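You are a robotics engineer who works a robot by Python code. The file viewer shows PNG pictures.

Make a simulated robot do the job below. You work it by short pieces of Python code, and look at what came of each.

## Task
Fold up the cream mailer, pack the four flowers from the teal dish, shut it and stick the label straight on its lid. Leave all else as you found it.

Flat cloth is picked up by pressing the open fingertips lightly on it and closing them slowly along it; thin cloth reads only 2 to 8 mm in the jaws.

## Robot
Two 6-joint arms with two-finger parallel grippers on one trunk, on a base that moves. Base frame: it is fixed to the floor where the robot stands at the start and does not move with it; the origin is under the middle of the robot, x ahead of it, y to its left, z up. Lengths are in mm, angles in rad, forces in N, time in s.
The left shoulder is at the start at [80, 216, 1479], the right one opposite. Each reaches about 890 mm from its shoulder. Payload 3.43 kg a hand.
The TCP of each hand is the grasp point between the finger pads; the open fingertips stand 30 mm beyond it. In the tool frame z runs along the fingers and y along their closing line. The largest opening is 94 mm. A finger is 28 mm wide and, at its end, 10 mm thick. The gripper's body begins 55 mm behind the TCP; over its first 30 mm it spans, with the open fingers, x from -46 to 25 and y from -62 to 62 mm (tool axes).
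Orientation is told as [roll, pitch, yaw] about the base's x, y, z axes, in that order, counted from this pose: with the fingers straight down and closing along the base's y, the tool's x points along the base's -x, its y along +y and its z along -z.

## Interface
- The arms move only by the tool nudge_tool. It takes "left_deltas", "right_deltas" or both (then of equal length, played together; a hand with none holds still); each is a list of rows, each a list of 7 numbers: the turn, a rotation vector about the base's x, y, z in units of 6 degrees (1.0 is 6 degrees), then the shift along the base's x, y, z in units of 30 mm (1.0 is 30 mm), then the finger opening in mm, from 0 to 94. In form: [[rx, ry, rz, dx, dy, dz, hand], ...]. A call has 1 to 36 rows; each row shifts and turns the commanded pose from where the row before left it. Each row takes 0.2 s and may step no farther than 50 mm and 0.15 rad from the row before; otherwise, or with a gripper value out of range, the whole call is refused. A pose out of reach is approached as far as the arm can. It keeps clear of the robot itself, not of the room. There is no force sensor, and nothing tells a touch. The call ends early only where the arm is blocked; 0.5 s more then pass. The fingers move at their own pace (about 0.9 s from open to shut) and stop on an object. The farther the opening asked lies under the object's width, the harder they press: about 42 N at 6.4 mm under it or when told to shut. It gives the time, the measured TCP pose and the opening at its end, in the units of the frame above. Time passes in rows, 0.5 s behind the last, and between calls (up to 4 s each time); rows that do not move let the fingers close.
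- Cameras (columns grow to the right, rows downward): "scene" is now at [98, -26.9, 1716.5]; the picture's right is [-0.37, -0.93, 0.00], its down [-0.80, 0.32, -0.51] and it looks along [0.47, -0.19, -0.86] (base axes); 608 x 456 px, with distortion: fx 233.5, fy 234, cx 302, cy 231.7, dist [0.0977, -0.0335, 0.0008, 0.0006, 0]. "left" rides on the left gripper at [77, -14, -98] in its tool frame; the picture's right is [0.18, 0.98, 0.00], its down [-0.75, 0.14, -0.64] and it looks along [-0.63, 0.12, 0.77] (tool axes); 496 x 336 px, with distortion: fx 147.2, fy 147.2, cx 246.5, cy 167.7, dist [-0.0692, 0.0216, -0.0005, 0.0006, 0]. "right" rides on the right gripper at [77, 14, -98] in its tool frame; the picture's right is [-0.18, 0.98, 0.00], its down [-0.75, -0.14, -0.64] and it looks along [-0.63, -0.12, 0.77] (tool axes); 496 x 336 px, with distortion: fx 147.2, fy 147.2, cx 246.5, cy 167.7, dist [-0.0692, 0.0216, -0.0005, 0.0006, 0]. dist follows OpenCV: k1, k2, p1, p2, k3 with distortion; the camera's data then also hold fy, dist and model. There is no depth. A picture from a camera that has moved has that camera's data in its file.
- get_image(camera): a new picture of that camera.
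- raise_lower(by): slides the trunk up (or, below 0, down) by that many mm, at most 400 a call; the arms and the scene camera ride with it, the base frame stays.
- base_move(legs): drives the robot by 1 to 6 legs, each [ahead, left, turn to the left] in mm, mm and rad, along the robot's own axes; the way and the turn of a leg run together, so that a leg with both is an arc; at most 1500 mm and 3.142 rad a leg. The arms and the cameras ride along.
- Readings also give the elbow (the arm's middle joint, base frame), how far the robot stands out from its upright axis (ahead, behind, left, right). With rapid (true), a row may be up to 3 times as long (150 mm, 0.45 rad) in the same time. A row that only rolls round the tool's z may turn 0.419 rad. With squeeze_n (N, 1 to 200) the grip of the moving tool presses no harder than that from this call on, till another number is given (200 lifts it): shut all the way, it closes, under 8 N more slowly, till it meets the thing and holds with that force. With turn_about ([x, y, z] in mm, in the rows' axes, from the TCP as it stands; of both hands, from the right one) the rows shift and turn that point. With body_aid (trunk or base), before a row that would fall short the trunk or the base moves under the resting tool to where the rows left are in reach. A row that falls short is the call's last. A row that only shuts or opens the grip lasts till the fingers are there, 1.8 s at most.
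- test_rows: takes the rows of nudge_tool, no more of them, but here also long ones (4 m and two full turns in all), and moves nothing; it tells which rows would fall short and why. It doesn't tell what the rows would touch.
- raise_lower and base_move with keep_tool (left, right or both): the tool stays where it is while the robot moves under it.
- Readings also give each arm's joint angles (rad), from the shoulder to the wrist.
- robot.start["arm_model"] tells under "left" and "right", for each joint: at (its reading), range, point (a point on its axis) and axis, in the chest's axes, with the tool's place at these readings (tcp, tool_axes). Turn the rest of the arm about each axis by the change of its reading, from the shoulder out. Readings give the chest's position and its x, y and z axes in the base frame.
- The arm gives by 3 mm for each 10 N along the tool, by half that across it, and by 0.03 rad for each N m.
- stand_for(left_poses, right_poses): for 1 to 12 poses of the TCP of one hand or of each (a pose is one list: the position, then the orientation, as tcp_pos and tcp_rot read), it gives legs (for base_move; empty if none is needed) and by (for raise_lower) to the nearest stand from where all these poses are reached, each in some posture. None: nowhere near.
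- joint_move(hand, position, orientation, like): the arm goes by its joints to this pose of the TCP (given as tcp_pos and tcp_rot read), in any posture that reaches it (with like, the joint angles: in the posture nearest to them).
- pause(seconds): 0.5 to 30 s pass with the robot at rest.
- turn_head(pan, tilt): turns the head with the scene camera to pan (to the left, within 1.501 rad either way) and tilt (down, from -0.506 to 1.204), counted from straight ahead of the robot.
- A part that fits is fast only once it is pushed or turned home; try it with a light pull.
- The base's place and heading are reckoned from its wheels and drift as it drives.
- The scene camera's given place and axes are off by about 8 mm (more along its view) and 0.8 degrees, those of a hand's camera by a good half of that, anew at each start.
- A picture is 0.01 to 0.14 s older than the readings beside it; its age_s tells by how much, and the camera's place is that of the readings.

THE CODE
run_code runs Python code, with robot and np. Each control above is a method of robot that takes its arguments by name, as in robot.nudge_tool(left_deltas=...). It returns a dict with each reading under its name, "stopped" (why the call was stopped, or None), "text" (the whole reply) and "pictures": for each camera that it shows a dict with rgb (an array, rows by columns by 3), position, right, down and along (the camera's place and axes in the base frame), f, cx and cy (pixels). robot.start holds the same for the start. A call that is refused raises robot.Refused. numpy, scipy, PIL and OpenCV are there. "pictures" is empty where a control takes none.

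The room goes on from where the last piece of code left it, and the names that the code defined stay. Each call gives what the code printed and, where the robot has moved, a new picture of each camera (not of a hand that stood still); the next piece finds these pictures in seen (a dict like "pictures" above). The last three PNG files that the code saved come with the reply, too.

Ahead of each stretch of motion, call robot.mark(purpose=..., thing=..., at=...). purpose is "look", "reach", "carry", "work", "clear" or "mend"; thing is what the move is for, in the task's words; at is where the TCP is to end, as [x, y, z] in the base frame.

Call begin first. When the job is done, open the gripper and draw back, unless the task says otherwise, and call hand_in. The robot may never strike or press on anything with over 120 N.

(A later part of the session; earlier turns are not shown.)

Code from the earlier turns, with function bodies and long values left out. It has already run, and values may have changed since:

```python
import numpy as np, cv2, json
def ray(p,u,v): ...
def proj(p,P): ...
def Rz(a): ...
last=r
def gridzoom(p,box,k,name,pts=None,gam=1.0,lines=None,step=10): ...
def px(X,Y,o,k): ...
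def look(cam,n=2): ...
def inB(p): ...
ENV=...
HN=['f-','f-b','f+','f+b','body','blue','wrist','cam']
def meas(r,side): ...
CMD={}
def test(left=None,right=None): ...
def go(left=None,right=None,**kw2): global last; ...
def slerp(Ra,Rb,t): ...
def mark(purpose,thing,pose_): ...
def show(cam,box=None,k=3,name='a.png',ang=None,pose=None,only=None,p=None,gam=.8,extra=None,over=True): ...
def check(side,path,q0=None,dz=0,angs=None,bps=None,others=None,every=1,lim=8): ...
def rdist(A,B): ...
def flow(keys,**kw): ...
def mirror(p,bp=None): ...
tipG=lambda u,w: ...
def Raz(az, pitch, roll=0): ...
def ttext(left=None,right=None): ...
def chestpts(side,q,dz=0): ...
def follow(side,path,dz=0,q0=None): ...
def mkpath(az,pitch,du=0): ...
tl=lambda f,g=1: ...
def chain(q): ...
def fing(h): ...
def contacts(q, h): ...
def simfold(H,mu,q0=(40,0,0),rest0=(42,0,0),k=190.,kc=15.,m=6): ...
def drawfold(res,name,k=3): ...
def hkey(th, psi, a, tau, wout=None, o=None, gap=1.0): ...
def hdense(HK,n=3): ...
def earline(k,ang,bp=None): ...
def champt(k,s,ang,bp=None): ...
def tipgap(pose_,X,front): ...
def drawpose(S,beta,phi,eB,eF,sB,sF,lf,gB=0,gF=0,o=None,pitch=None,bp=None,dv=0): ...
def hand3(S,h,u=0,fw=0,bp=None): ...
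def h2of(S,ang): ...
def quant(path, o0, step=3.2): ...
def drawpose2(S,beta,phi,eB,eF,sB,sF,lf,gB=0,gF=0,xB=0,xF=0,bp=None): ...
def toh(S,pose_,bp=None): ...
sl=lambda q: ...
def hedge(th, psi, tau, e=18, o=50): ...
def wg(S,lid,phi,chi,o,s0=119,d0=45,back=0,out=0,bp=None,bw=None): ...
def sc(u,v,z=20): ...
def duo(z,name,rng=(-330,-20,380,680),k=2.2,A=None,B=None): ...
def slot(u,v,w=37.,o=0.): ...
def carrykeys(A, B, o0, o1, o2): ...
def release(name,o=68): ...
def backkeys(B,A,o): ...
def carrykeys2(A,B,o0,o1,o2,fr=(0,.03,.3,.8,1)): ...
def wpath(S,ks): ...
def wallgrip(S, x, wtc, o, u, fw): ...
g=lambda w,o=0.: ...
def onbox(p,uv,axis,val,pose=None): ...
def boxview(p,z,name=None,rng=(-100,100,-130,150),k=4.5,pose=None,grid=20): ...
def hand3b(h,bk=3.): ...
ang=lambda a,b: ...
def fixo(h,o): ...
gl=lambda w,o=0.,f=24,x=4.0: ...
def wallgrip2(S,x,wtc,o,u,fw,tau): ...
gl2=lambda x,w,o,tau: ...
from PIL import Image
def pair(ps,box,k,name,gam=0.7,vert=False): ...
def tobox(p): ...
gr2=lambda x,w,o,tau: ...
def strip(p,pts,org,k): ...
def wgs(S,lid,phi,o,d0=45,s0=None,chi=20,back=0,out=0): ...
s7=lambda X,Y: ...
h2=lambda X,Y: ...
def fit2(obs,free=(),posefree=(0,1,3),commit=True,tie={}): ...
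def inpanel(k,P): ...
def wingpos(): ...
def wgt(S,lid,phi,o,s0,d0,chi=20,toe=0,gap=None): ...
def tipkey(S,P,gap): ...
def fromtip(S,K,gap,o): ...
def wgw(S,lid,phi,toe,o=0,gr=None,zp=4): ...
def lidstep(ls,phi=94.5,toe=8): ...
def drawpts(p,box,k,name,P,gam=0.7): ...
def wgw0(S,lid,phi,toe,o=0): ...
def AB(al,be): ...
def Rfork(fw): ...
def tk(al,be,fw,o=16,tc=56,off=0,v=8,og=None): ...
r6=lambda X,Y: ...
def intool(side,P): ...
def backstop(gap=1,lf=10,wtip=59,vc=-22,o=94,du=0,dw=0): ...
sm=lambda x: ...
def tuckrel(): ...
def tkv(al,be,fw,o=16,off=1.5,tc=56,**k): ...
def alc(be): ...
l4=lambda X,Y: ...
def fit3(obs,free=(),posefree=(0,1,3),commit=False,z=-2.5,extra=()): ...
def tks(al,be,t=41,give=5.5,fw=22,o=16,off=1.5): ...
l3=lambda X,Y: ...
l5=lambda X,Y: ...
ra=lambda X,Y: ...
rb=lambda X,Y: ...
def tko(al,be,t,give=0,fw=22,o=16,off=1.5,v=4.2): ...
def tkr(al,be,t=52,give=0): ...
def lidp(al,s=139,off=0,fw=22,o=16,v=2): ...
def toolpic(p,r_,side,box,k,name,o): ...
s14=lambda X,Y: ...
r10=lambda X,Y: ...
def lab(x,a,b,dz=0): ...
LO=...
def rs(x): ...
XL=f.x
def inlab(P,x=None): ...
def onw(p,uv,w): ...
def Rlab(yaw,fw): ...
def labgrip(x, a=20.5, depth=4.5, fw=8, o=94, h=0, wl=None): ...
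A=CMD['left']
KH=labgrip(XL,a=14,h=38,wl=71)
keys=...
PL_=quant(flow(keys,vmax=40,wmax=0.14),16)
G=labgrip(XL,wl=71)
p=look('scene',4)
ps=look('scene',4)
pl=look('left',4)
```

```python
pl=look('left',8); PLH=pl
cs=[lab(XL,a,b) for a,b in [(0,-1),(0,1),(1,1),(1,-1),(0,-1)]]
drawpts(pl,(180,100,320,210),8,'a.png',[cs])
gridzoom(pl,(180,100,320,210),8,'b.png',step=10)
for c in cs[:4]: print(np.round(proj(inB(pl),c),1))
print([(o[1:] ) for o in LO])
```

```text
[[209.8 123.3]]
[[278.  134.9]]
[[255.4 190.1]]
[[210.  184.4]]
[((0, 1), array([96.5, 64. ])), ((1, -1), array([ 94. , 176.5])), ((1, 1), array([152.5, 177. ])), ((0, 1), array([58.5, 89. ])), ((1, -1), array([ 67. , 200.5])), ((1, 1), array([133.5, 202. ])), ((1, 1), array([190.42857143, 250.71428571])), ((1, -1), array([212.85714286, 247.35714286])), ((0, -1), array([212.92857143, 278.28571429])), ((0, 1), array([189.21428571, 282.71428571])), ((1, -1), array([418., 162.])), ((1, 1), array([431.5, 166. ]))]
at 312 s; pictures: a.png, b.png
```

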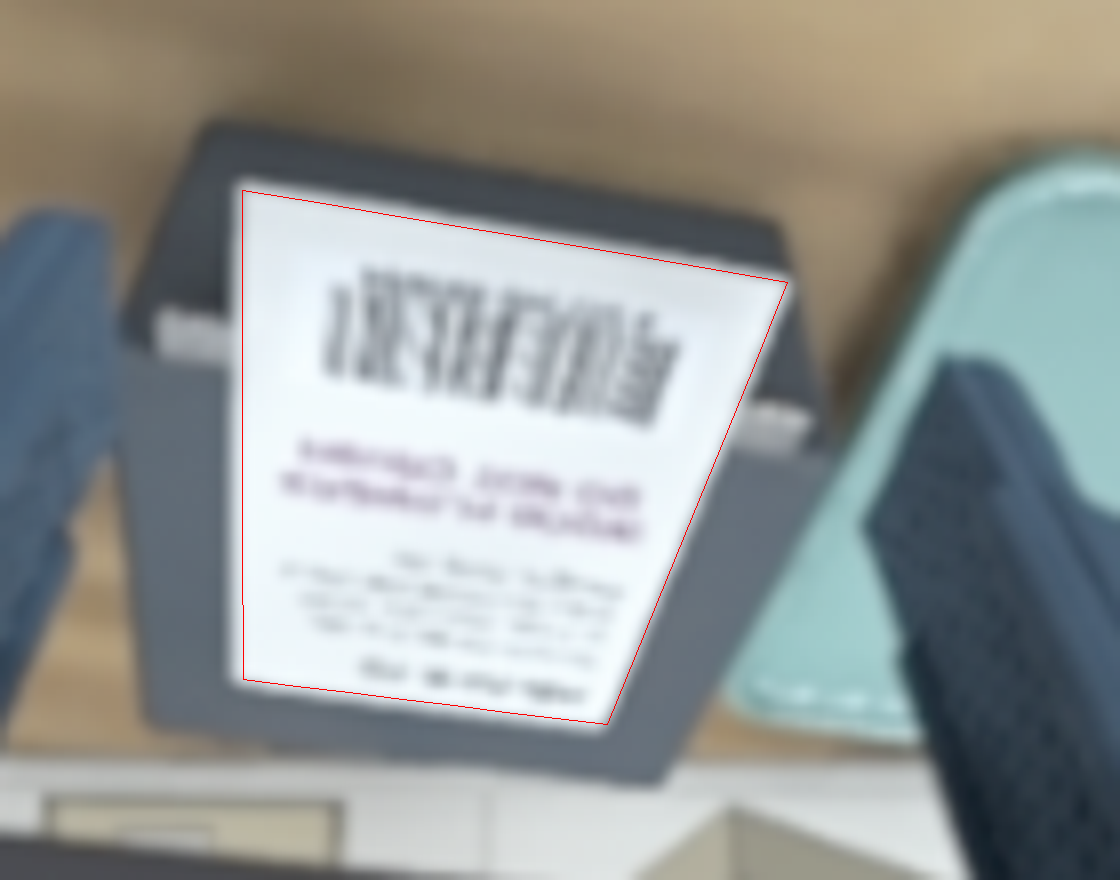

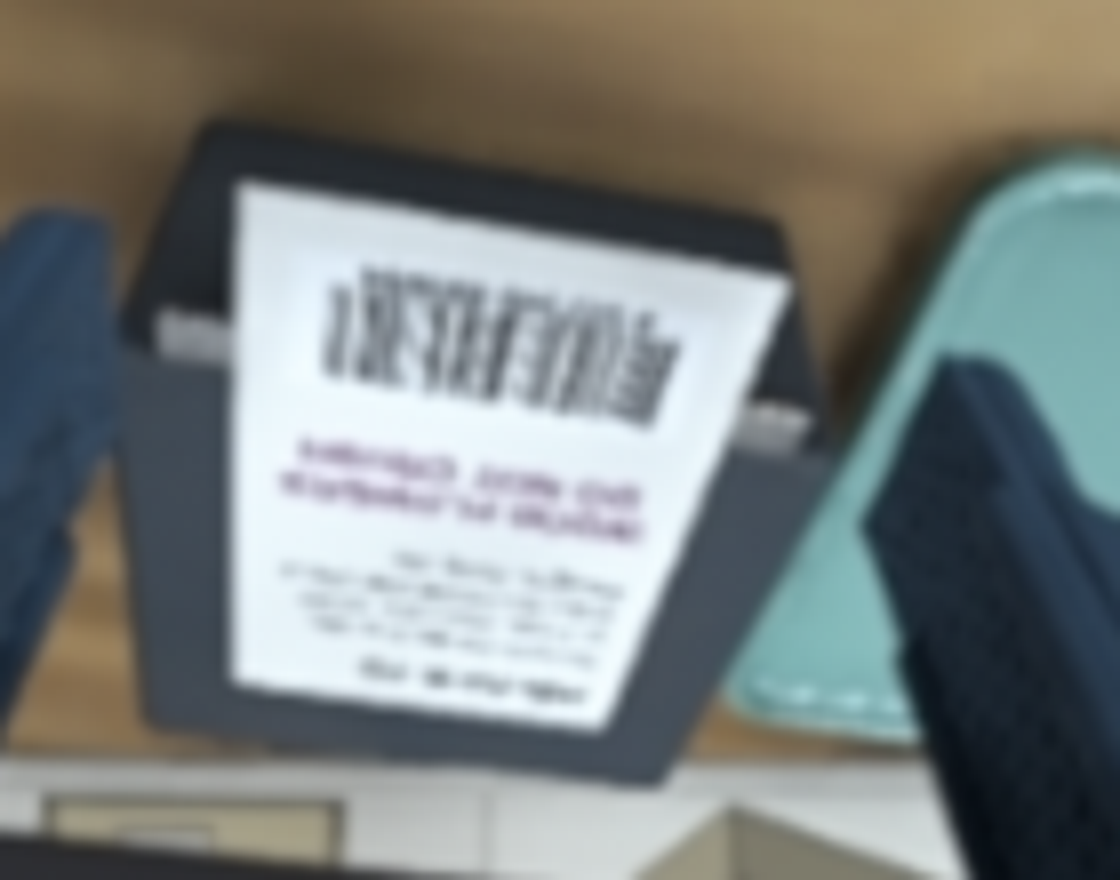

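```python
from scipy.optimize import least_squares
from scipy.ndimage import map_coordinates
def edgepts(p,A,B,n=12,half=4,t0=.12,t1=.88,ch=None,lin=1.0):
    g=np.asarray(p['rgb']).astype(float); g=g.mean(2) if ch is None else g[...,ch]
    g=(g/255)**lin
    out=[]
    for t in np.linspace(t0,t1,n):
        P=A+(B-A)*t; uv=np.array(proj(inB(p),np.array([P,P+(B-A)*.01]))).reshape(-1,2)
        d=uv[1]-uv[0]; d/=np.linalg.norm(d); nn=np.array([-d[1],d[0]])
        s=np.linspace(-half,half,81); Q=uv[0]+s[:,None]*nn
        f=map_coordinates(g,[Q[:,1],Q[:,0]],order=3); df=np.abs(np.gradient(f,s)); i=np.argmax(df)
        wgt=np.clip(df-df[i]*.5,0,None); s0=(wgt*s).sum()/wgt.sum()
        out.append(uv[0]+s0*nn)
    return np.array(out)
sides=[((0,-1),(0,1)),((0,1),(1,1)),((1,1),(1,-1)),((1,-1),(0,-1))]
def resid_edges(x,p,EP):
    r=[]
    for (a,b),ep in zip(sides,EP):
        if ep is None: continue
        Q=np.linspace(lab(x,*a),lab(x,*b),60); uv=np.array(proj(inB(p),Q)).reshape(-1,2)
        for e in ep:
            i=min(np.argmin(np.linalg.norm(uv-e,axis=1)),58); d=uv[i+1]-uv[i]; d/=np.linalg.norm(d)
            r.append(np.cross(d,e-uv[i]))
    return np.array(r)
for lin in (1.0,2.2):
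    EP=[edgepts(PLH,lab(XL,*a),lab(XL,*b),lin=lin,half=3) for a,b in sides]
    print('lin',lin); print(resid_edges(XL,PLH,EP).reshape(4,-1).round(2))
    def f(x):
        r=[resid_edges(x,PLH,EP)/0.3]
        for p,(a,b),uv in LO: r.append((np.array(proj(inB(p),lab(x,a,b))).ravel()-uv)/1.0)
        return np.concatenate(r)
    s=least_squares(f,XL[:6]); print(s.x.round(2), np.sqrt(np.diag(np.linalg.inv(s.jac.T@s.jac))).round(2), s.fun[48:].round(1))
    if lin==1: X1=s.x
    else: X2=s.x
```

```text
lin 1.0
[[-0.99 -0.97 -1.09 -1.02 -0.88 -0.8  -0.68 -0.74 -0.77 -0.8  -0.73 -0.64]
 [-0.34 -0.21 -0.21 -0.31 -0.21 -0.12 -0.21  0.01  0.03  0.07  0.07  0.13]
 [-0.43 -0.34 -0.77 -0.71 -0.71 -0.28 -0.78 -0.81 -0.77 -0.84 -0.73 -0.77]
 [-1.36 -1.35 -1.34 -1.32 -1.3  -1.28 -1.24 -1.21 -1.1  -0.9  -0.85 -0.88]]
[-208.77  334.38   71.7    11.95  116.06   77.61] [0.16 0.14 0.21 0.13 0.29 0.19] [-0.4  3.   0.1  2.1  1.6  2.8 -3.5 -0.6  0.3 -0.8  2.1  0.8  0.  -0.4
  0.1 -0.5 -0.2 -0.1 -0.6 -0.4 -1.9 -0.5 -2.1 -0.2]
lin 2.2
[[-0.5  -0.46 -0.59 -0.56 -0.44 -0.34 -0.2  -0.23 -0.26 -0.32 -0.29 -0.18]
 [ 0.12  0.14  0.01  0.06  0.18  0.26  0.16  0.37  0.42  0.45  0.44  0.51]
 [ 0.27  0.26 -0.36  0.02  0.07  0.42 -0.4  -0.05 -0.22 -0.49 -0.35 -0.44]
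 [-0.94 -0.93 -0.92 -0.89 -0.89 -0.88 -0.83 -0.8  -0.69 -0.62 -0.45 -0.35]]
[-208.07  334.42   71.49   12.08  114.24   76.66] [0.16 0.14 0.21 0.13 0.29 0.19] [-0.4  4.   0.2  1.4  1.   1.9 -3.2  0.4  0.4 -1.5  1.5 -0.   0.1 -0.
 -0.  -0.2 -0.3 -0.3 -0.4 -0.6 -1.3 -0.7 -1.6 -0.5]
at 312 s; pictures: none, as the robot has not moved
```

```python
XN=(X1+X2*2)/3
o=(180,100);k=8
for nm,XY,w in [('botR',(205,118),0),('botL',(781,217),0),('topR',(120,345),71.3),('topL',(835,460),71.3),('backR',(146,724),71.3),('backL',(662,783),71.3),('bar R front',(160,310),69),('bar R back',(158,356),71),('bar L front',(810,408),69),('bar L back',(795,450),71)]:
    P=onw(PLH,px(*XY,o,k),w); print(nm,np.round(inlab(P,XN),1))
C=inB(PLH)['position']; print('cam',inlab(C,XN).round(1))
P,R=meas(last,'left')
tips=[[P+R@np.array([x,s*y,30]) for x,y in [(-14,47),(14,47),(14,57),(-14,57),(-14,47)]] for s in (1,-1)]
for t in tips: print(np.round([inlab(q,XN) for q in t[:2]],1).tolist())
drawpts(PLH,(150,100,350,230),6,'a.png',tips)
```

```text
botR [ 32.9 -58.7 -71.6]
botL [ 31.2  57.  -71.6]
topR [ 31.6 -56.1  -0.3]
topL [31.4 57.4 -0.3]
backR [137.  -57.6  -0.3]
backL [134.5  57.   -0.3]
bar R front [ 25.5 -50.4  -2.6]
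bar R back [ 32.8 -50.5  -0.6]
bar L front [23.6 50.4 -2.6]
bar L back [31.  50.4 -0.6]
cam [-89.  -12.1 138.8]
[[13.5, 48.2, 32.9], [-14.2, 47.8, 28.9]]
[[14.6, -45.8, 33.5], [-13.1, -46.2, 29.5]]
at 312 s; pictures: a.png
```

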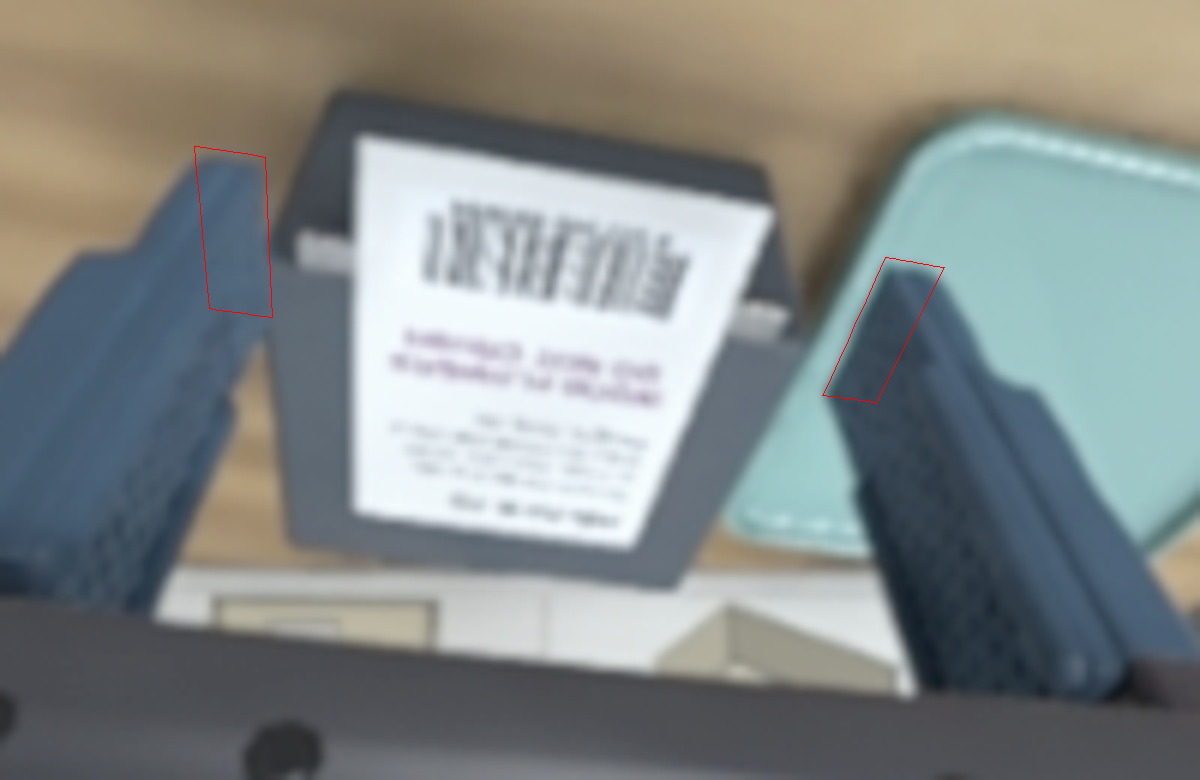

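```python
XL0=XL.copy(); XL=np.r_[XN,0]; print(XL.round(2))
bias=np.array([-0.1,1.3,0.2])
def unb(p): return (p[0]-bias,p[1],p[2])
KG=unb(labgrip(XL,a=21,depth=4.5,fw=8,o=86))
cur=tuple(CMD['left'])
PG=[(cur[0]+(KG[0]-cur[0])*t,slerp(cur[1],KG[1],t),o_) for t,o_ in [(.3,90),(.65,86),(.9,86),(1,86)]]
test(left=PG)
print([np.round(p[0],1) for p in PG])
```

```text
[-208.3   334.41   71.56   12.04  114.85   76.98    0.  ]
left_deltas 4 rows, max step 13.4 mm 0.004 rad
every row is in reach
[array([-210.3,  333.5,  121. ]), array([-207.8,  333.6,  107.8]), array([-206. ,  333.7,   98.4]), array([-205.3,  333.7,   94.6])]
at 312 s; pictures: scene
```

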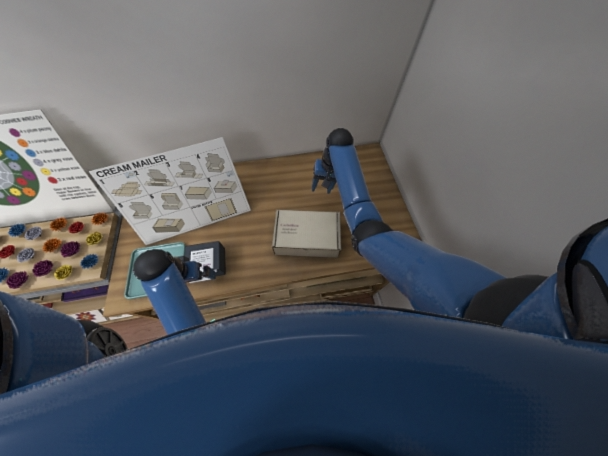

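```python
mark('reach','label',PG[-1]); r=go(left=PG)
pl=look('left',8); PLG=pl
P,R=meas(last,'left'); oo=last['left_opening'] if 'left_opening' in last else 86
tips=[[P+R@np.array([x,s*y,30]) for x,y in [(-14,43),(14,43),(14,53),(-14,53),(-14,43)]] for s in (1,-1)]
for t in tips: print(np.round([inlab(q) for q in t[:2]],1).tolist())
cs=[lab(XL,a,b) for a,b in [(0,-1),(0,1),(1,1),(1,-1),(0,-1)]]
drawpts(pl,(170,105,330,225),7,'a.png',tips+[cs])
gridzoom(pl,(170,105,330,225),7,'b.png')
```

```text
left: cmd [-205.3  333.7   94.6] meas-cmd [ 1.   0.9 -0.2] fk-cmd [ 0.3  0.9 -0. ] rot [-0.3 -0.   0.1] open 85.9 (cmd 86) q [ 0.45 -0.3   2.08  0.06 -1.66 -0.36]
right: cmd [150. -70. 150.] meas-cmd [ 1.1  1.8 -0.1] fk-cmd [0.9 1.8 0.6] rot [0.1 0.3 0.3] open 50.1 (cmd 50) q [-0.1   0.58  1.14  0.17 -1.68  0.26]
t 313.0 stopped None chest [280.9, -289.5, 1423.7]
[[21.9, 42.2, -5.2], [-5.9, 42.2, -9.1]]
[[22.0, -43.8, -4.7], [-5.7, -43.8, -8.6]]
at 313 s; pictures: scene, left, a.png, b.png
```

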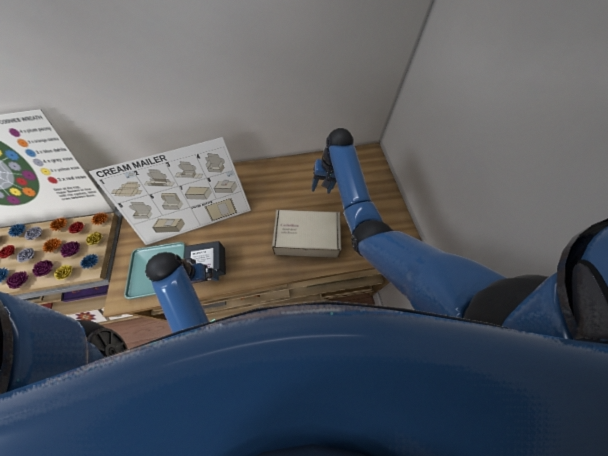

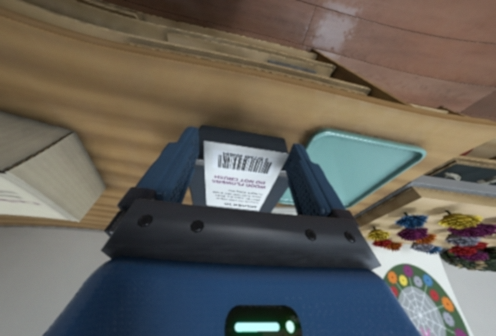

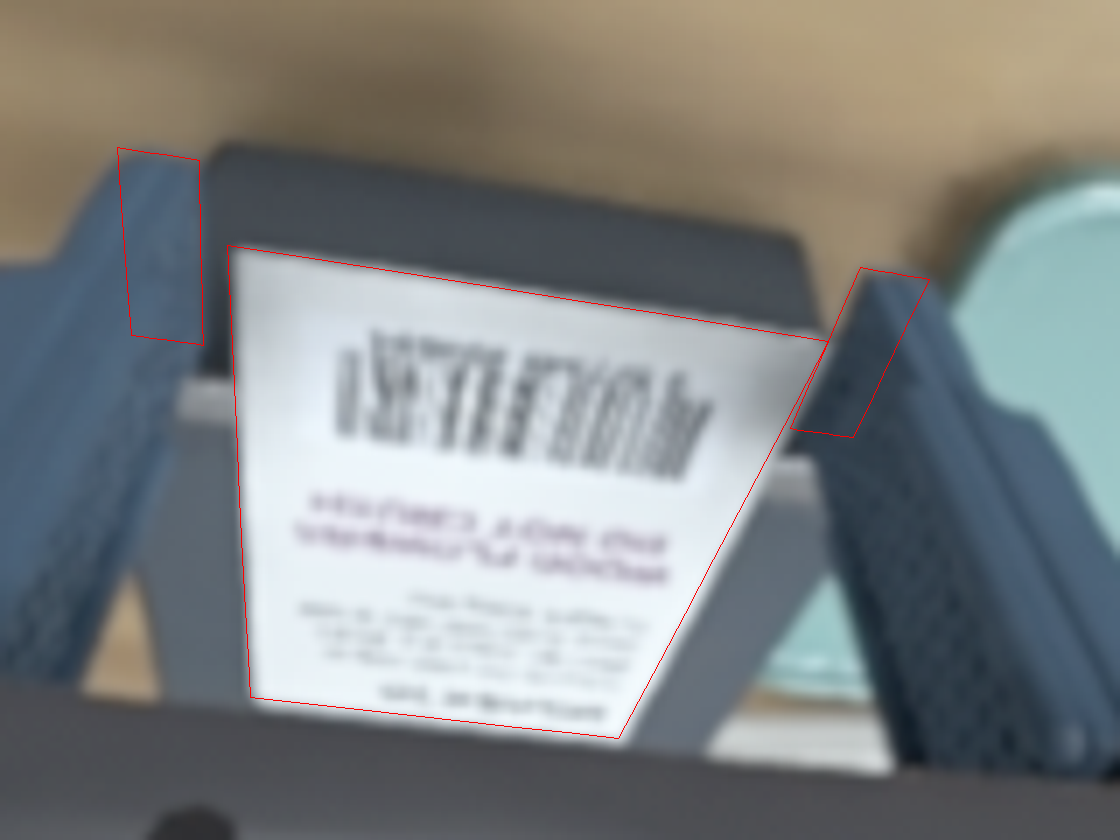

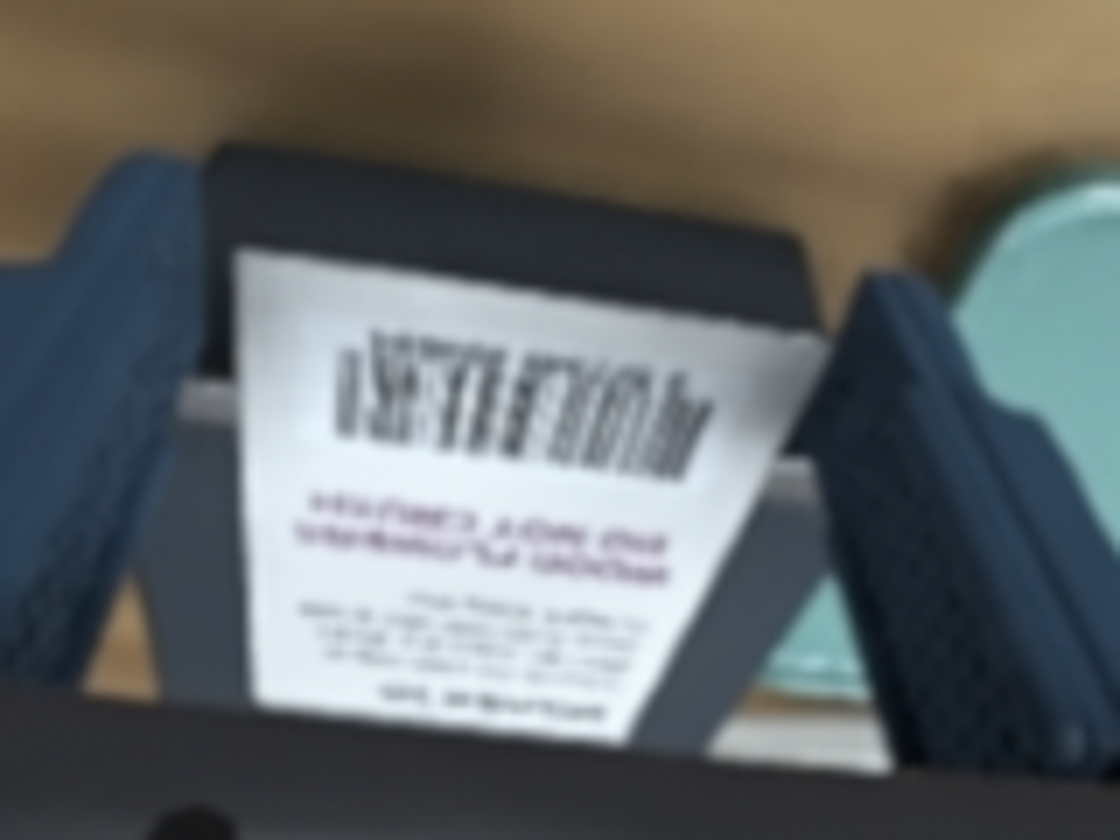

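```python
EPH=[edgepts(PLH,lab(XL,*a),lab(XL,*b),lin=2.2,half=3) for a,b in sides]
EPG=[edgepts(PLG,lab(XL,*a),lab(XL,*b),lin=2.2,half=2.5,t0=(.3 if i==1 else .12)) if i!=2 else None for i,(a,b) in enumerate(sides)]
def f(x): return np.r_[resid_edges(x,PLH,EPH)/.3,resid_edges(x,PLG,EPG)/.3]
s=least_squares(f,XL[:6]); print(s.x.round(2), np.sqrt(np.diag(np.linalg.inv(s.jac.T@s.jac))).round(2), np.abs(s.fun).mean())
print(inlab(meas(last,'left')[0]+meas(last,'left')[1]@np.array([0,0,25]),s.x).round(2))
print([k for k in last.keys()])
```

```text
[-209.36  334.38   73.35   12.2   113.17   75.49] [0.47 0.2  0.66 0.11 0.54 0.45] 0.926810275476286
[ 8.44 -0.98 -3.74]
['stopped', 'text', 't', 'left_tcp_pos', 'left_tcp_rot', 'left_opening', 'left_joint angles', 'left_elbow', 'right_tcp_pos', 'right_tcp_rot', 'right_opening', 'right_joint angles', 'right_elbow', "left joints allow a turn about the tool's z of", 'trunk travel left (down, up)', 'robot x, y, heading', 'stands out', 'chest position', 'chest axes', 'head pan, tilt', 'pictures']
at 313 s; pictures: none, as the robot has not moved
```

```python
cur=tuple(CMD['left']); sh=Rz(np.radians(XL[3]))@np.array([0,0.9,0])
KC=(cur[0]+sh,cur[1],71.0)
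mark('reach','label',KC); r=go(left=[(KC[0],KC[1],79.),KC,KC,KC],squeeze_n=14)
pl=look('left',8); PLC=pl
cs=[lab(XL,a,b) for a,b in [(0,-1),(0,1),(1,1),(1,-1),(0,-1)]]
drawpts(pl,(170,105,330,225),7,'a.png',[cs])
gridzoom(pl,(170,105,330,225),7,'b.png')
```

```text
left: cmd [-205.5  334.6   94.6] meas-cmd [-1.1  2.2 -0.1] fk-cmd [-0.7  1.  -0. ] rot [-0.3 -0.   0.1] open 75.8 (cmd 71) q [ 0.45 -0.3   2.08  0.06 -1.66 -0.36]
right: cmd [150. -70. 150.] meas-cmd [ 0.9  1.7 -0.1] fk-cmd [0.7 1.8 0.7] rot [0.1 0.3 0.3] open 50.1 (cmd 50) q [-0.1   0.58  1.14  0.17 -1.68  0.26]
t 314.8 stopped None chest [280.7, -289.6, 1423.7]
at 315 s; pictures: scene, left, a.png, b.png
```

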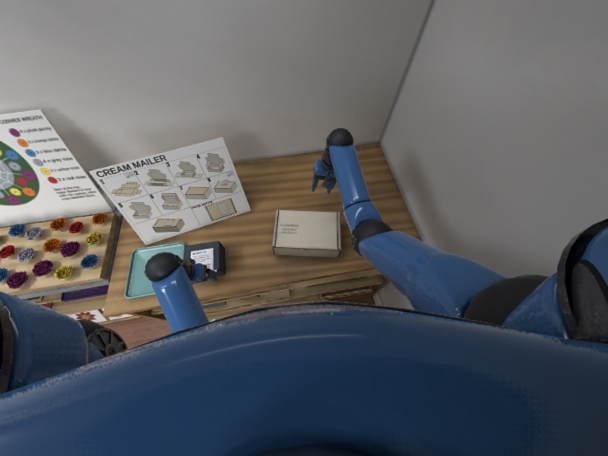

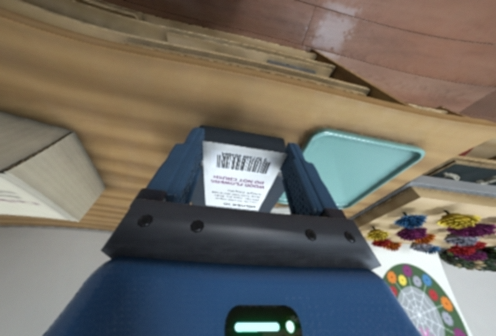

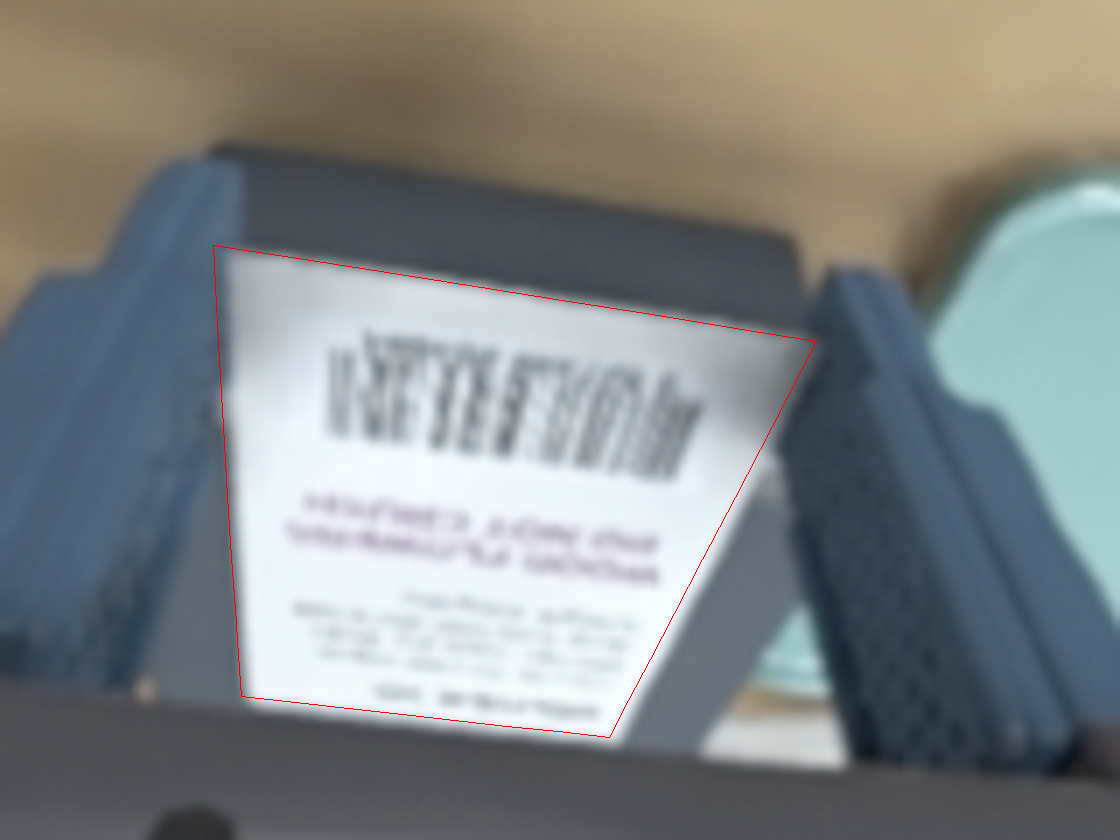

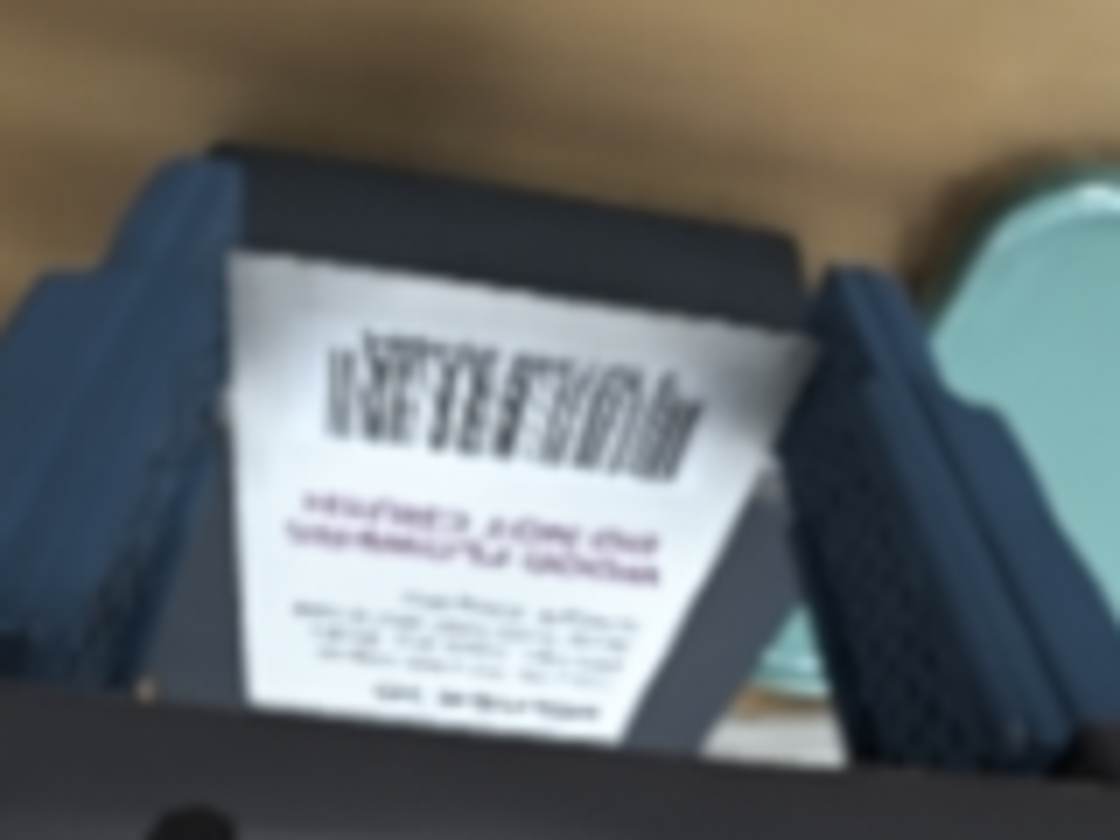

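```python
K0=tuple(CMD['left']); C0=K0[0]+K0[1]@np.array([-14,0,25.])   # label at the grip's far edge
def peel(h,da,fw,o=71.):
    R=Rlab(XL[3],fw); C=C0+Rz(np.radians(XL[3]))@np.array([da,0,h])
    return (C-R@np.array([-14,0,25.]),R,o)
print(np.round(peel(0,0,8)[0]-K0[0],2), rdist(peel(0,0,8)[1],K0[1]))
PP1=[peel(2,0.3,7.5),peel(6,1,6),peel(11,2.2,4.5),peel(15,3.2,3)]
check('left',PP1+[peel(25,6,1),peel(35,9,1),peel(45,12,1),peel(55,14,2)])
s0=look('scene',6)
mark('work','label',PP1[-1]); r=go(left=PP1)
pl=look('left',8); ps=look('scene',6)
cs=[lab(XL,a,b) for a,b in [(0,-1),(0,1),(1,1),(1,-1),(0,-1)]]
drawpts(pl,(170,105,330,225),7,'a.png',[cs])
pair([s0,ps],(170,230,240,295),8,'b.png',0.7)
show('right',(0,0,496,336),2,'c.png',over=False)
```

```text
[0. 0. 0.] 2.5321576037905175e-17
l 0 [-205.  335.   97.] o71 q [ 0.44 -0.29  2.08  0.05 -1.67 -0.35]  dq0.02 disp:f+=-4
l 1 [-204.  335.  101.] o71 q [ 0.43 -0.27  2.08  0.04 -1.72 -0.34]  dq0.04 disp:f+=-4
l 2 [-202.  335.  107.] o71 q [ 0.42 -0.25  2.09  0.03 -1.76 -0.33]  dq0.05 disp:f+=-3
l 3 [-200.  336.  111.] o71 q [ 0.41 -0.23  2.08  0.02 -1.81 -0.33]  dq0.04 disp:f+=1
l 4 [-197.  336.  122.] o71 q [ 0.4  -0.19  2.09  0.01 -1.88 -0.32]  dq0.07 disp:f+=12
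l 5 [-194.  337.  132.] o71 q [ 0.39 -0.18  2.11  0.01 -1.91 -0.31]  dq0.03 disp:f+=22
l 6 [-191.  338.  142.] o71 q [ 0.39 -0.16  2.12  0.01 -1.95 -0.31]  dq0.03 
l 7 [-189.  338.  151.] o71 q [ 0.39 -0.16  2.15  0.01 -1.96 -0.31]  dq0.03 
left: cmd [-200.4  335.7  111. ] meas-cmd [-0.3 -0.4 -0.3] fk-cmd [-0.4  0.5 -0.3] rot [-0.3 -0.2  0.2] open 71.0 (cmd 71) q [ 0.42 -0.23  2.09  0.02 -1.8  -0.34]
right: cmd [150. -70. 150.] meas-cmd [ 0.9  1.6 -0. ] fk-cmd [0.7 1.6 0.7] rot [0.1 0.3 0.3] open 50.1 (cmd 50) q [-0.1   0.58  1.14  0.17 -1.68  0.26]
t 316.2 stopped None chest [280.7, -289.7, 1423.7]
at 316 s; pictures: scene, left, a.png, b.png, c.png
```

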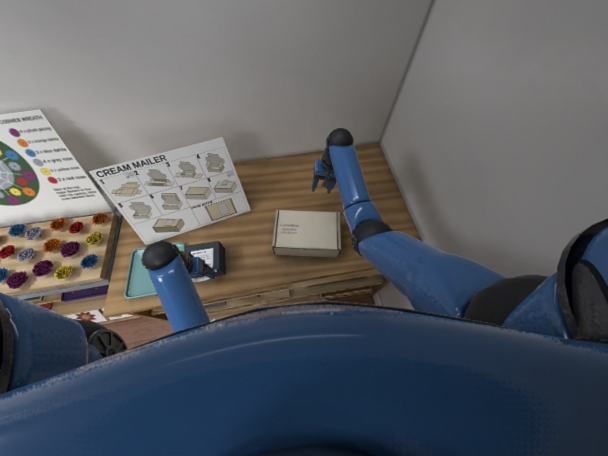

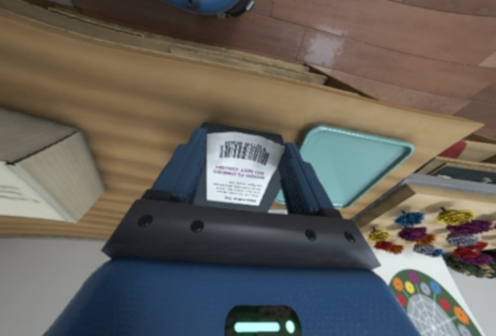

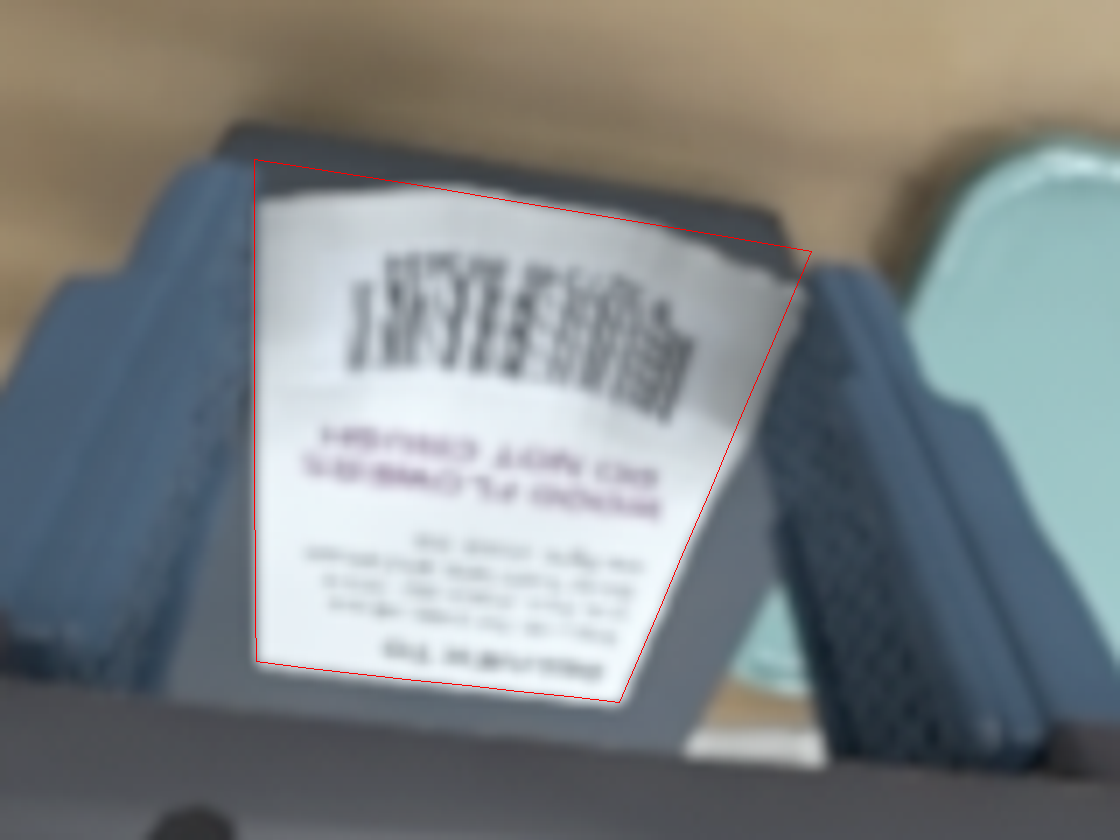

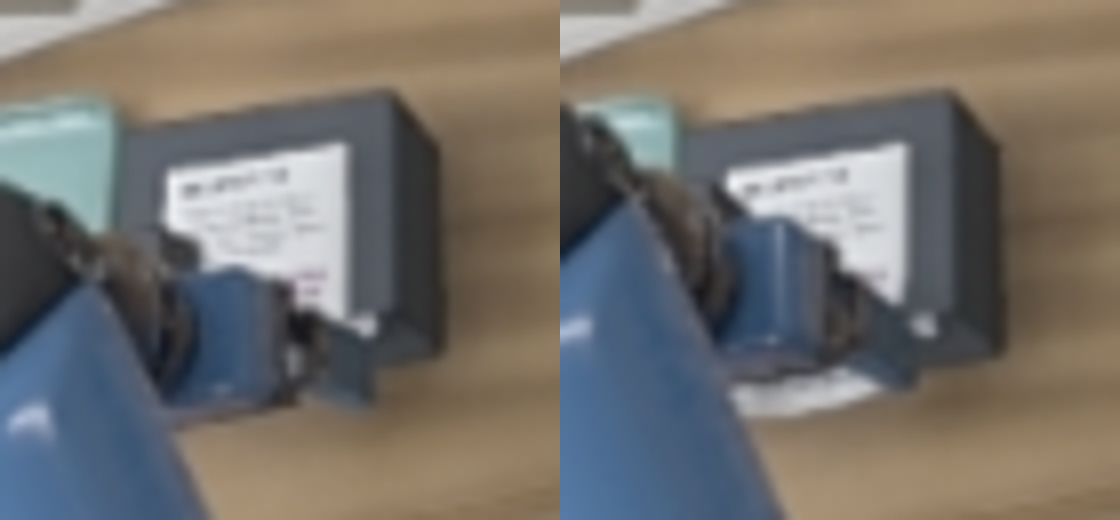

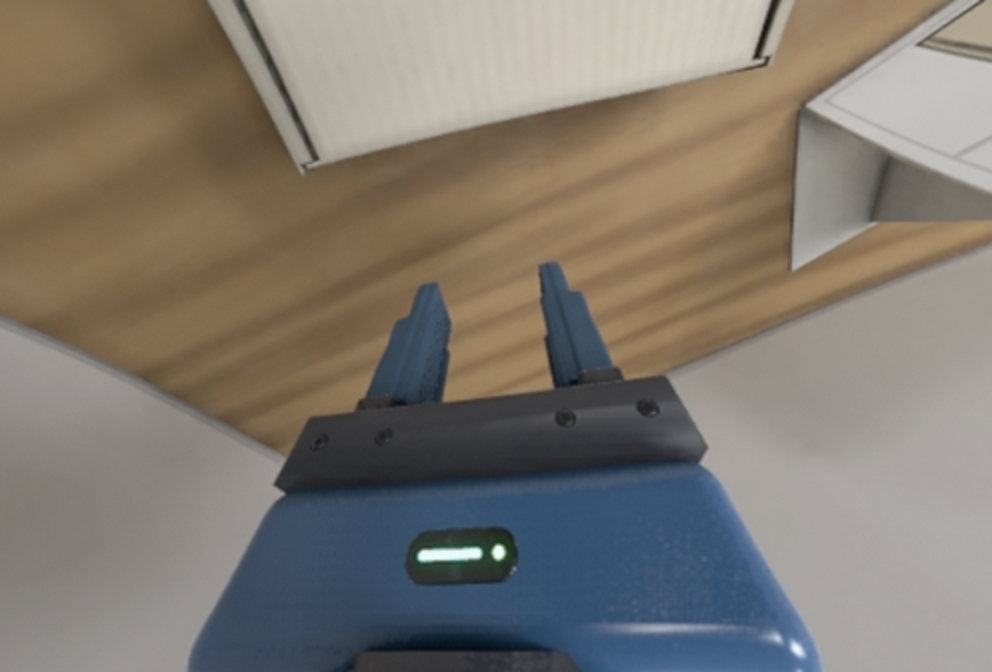

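```python
PLP=pl
gridzoom(pl,(190,115,300,215),10,'a.png',gam=1.0)
gridzoom(PLC,(190,115,300,215),10,'b.png',gam=1.0)
def onplane(p,uv,P0,n):
    q=inB(p); d=np.array(ray(q,*uv)).ravel(); C=q['position']; t=(P0-C)@n/(d@n); return C+t*d
P,R=meas(last,'left')
o=(170,105);k=7
for nm,XY,s in [('nearR',(255,204),-1),('nearL',(806,292),1)]:
    X=onplane(pl,px(*XY,o,k),P+R@np.array([0,s*35.5,0]),R[:,1]); print(nm,(R.T@(X-P)).round(1),inlab(X).round(1))
```

```text
nearR [  8.4 -35.5  29.7] [  1.  -36.5   9.3]
nearL [10.4 35.5 25.3] [-1.5 34.6 13.1]
at 316 s; pictures: a.png, b.png
```

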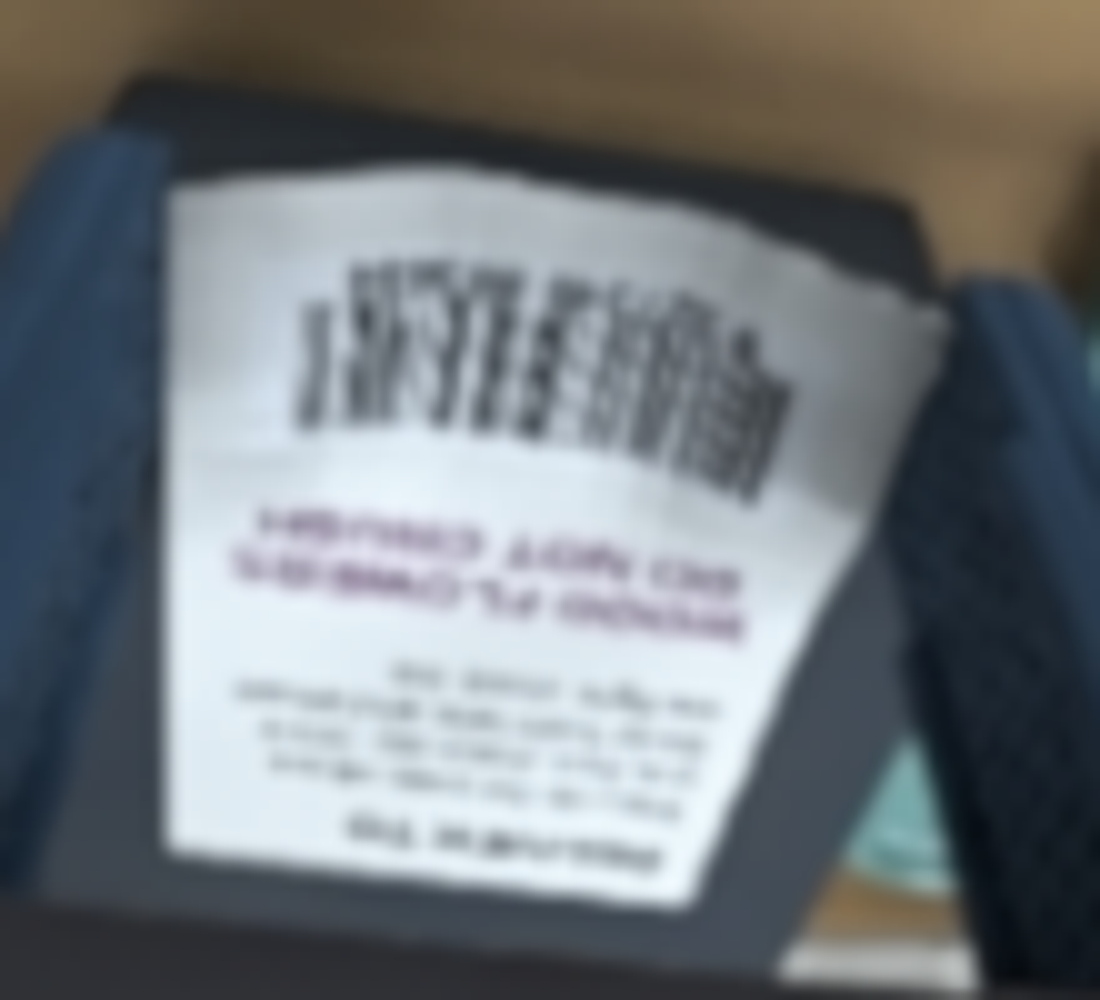

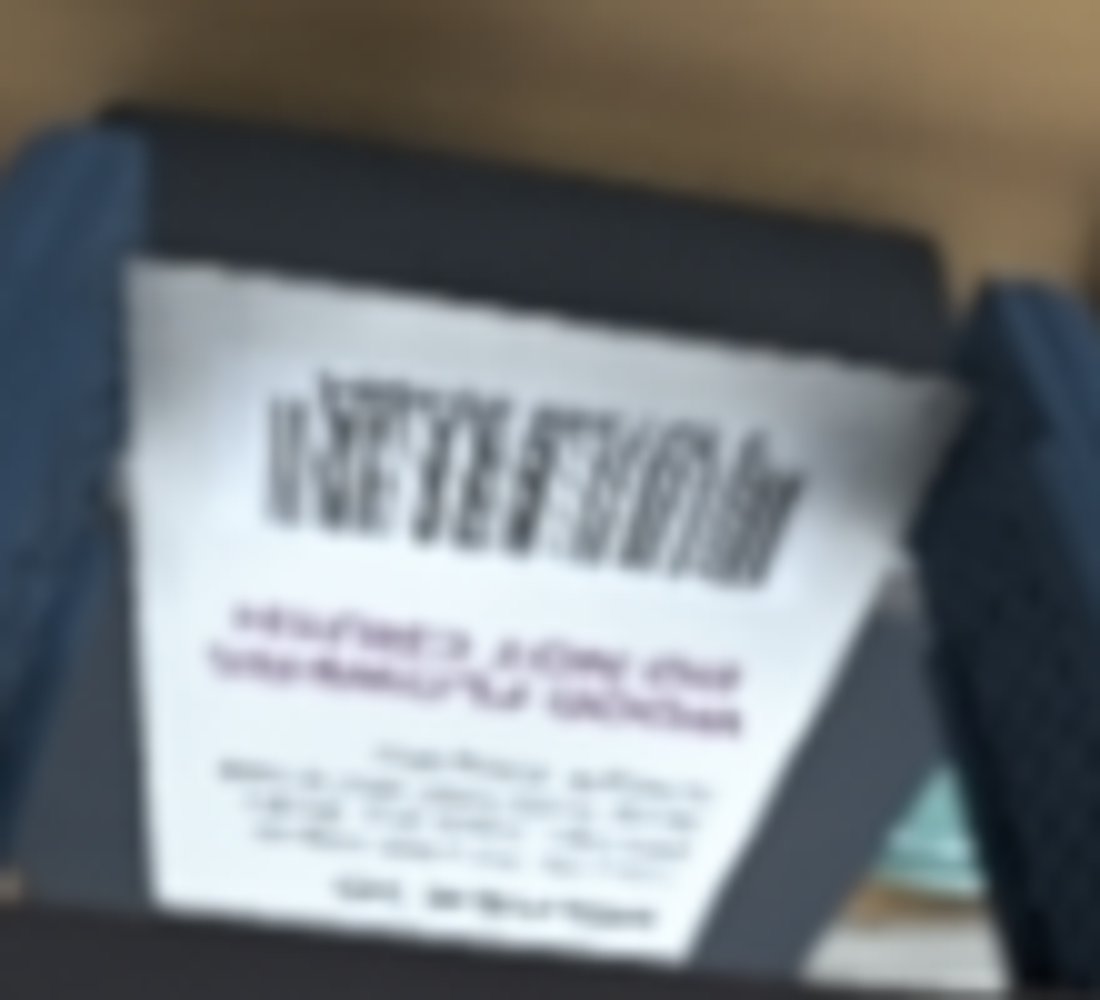

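```python
XL=np.r_[[-208.8,334.4,72.4,12.1,114,76],0]
def rect(p,x=None,a0=-15,a1=125,b0=-50,b1=50,k=6,dz=0):
    x=XL if x is None else x
    A,B=np.meshgrid(np.arange(a1,a0,-1/k),np.arange(b1,b0,-1/k),indexing='ij')
    Q=x[:3]+np.c_[A.ravel(),B.ravel(),np.full(A.size,dz)]@Rz(np.radians(x[3])).T
    uv=np.array(proj(inB(p),Q)).reshape(A.shape+(2,)).astype(np.float32)
    return cv2.remap(np.asarray(p['rgb']).astype(np.uint8),uv[...,0],uv[...,1],cv2.INTER_CUBIC)
I0=rect(PLH); I1=rect(PLP)
im=np.hstack([I0,I1]).copy()
for a in range(0,120,10): cv2.line(im,(0,int((125-a)*6)),(15,int((125-a)*6)),(255,0,0),1); cv2.line(im,(590,int((125-a)*6)),(610,int((125-a)*6)),(255,0,0),1); cv2.putText(im,str(a),(16,int((125-a)*6)+4),0,.4,(255,0,0))
Image.fromarray(im).save('a.png')
print('cam',inlab(inB(PLP)['position']).round(1))
print(HN, ENV.keys())
```

```text
cam [-69.5 -12.8 122.8]
['f-', 'f-b', 'f+', 'f+b', 'body', 'blue', 'wrist', 'cam'] dict_keys(['sheet', 'disp'])
at 316 s; pictures: a.png
```

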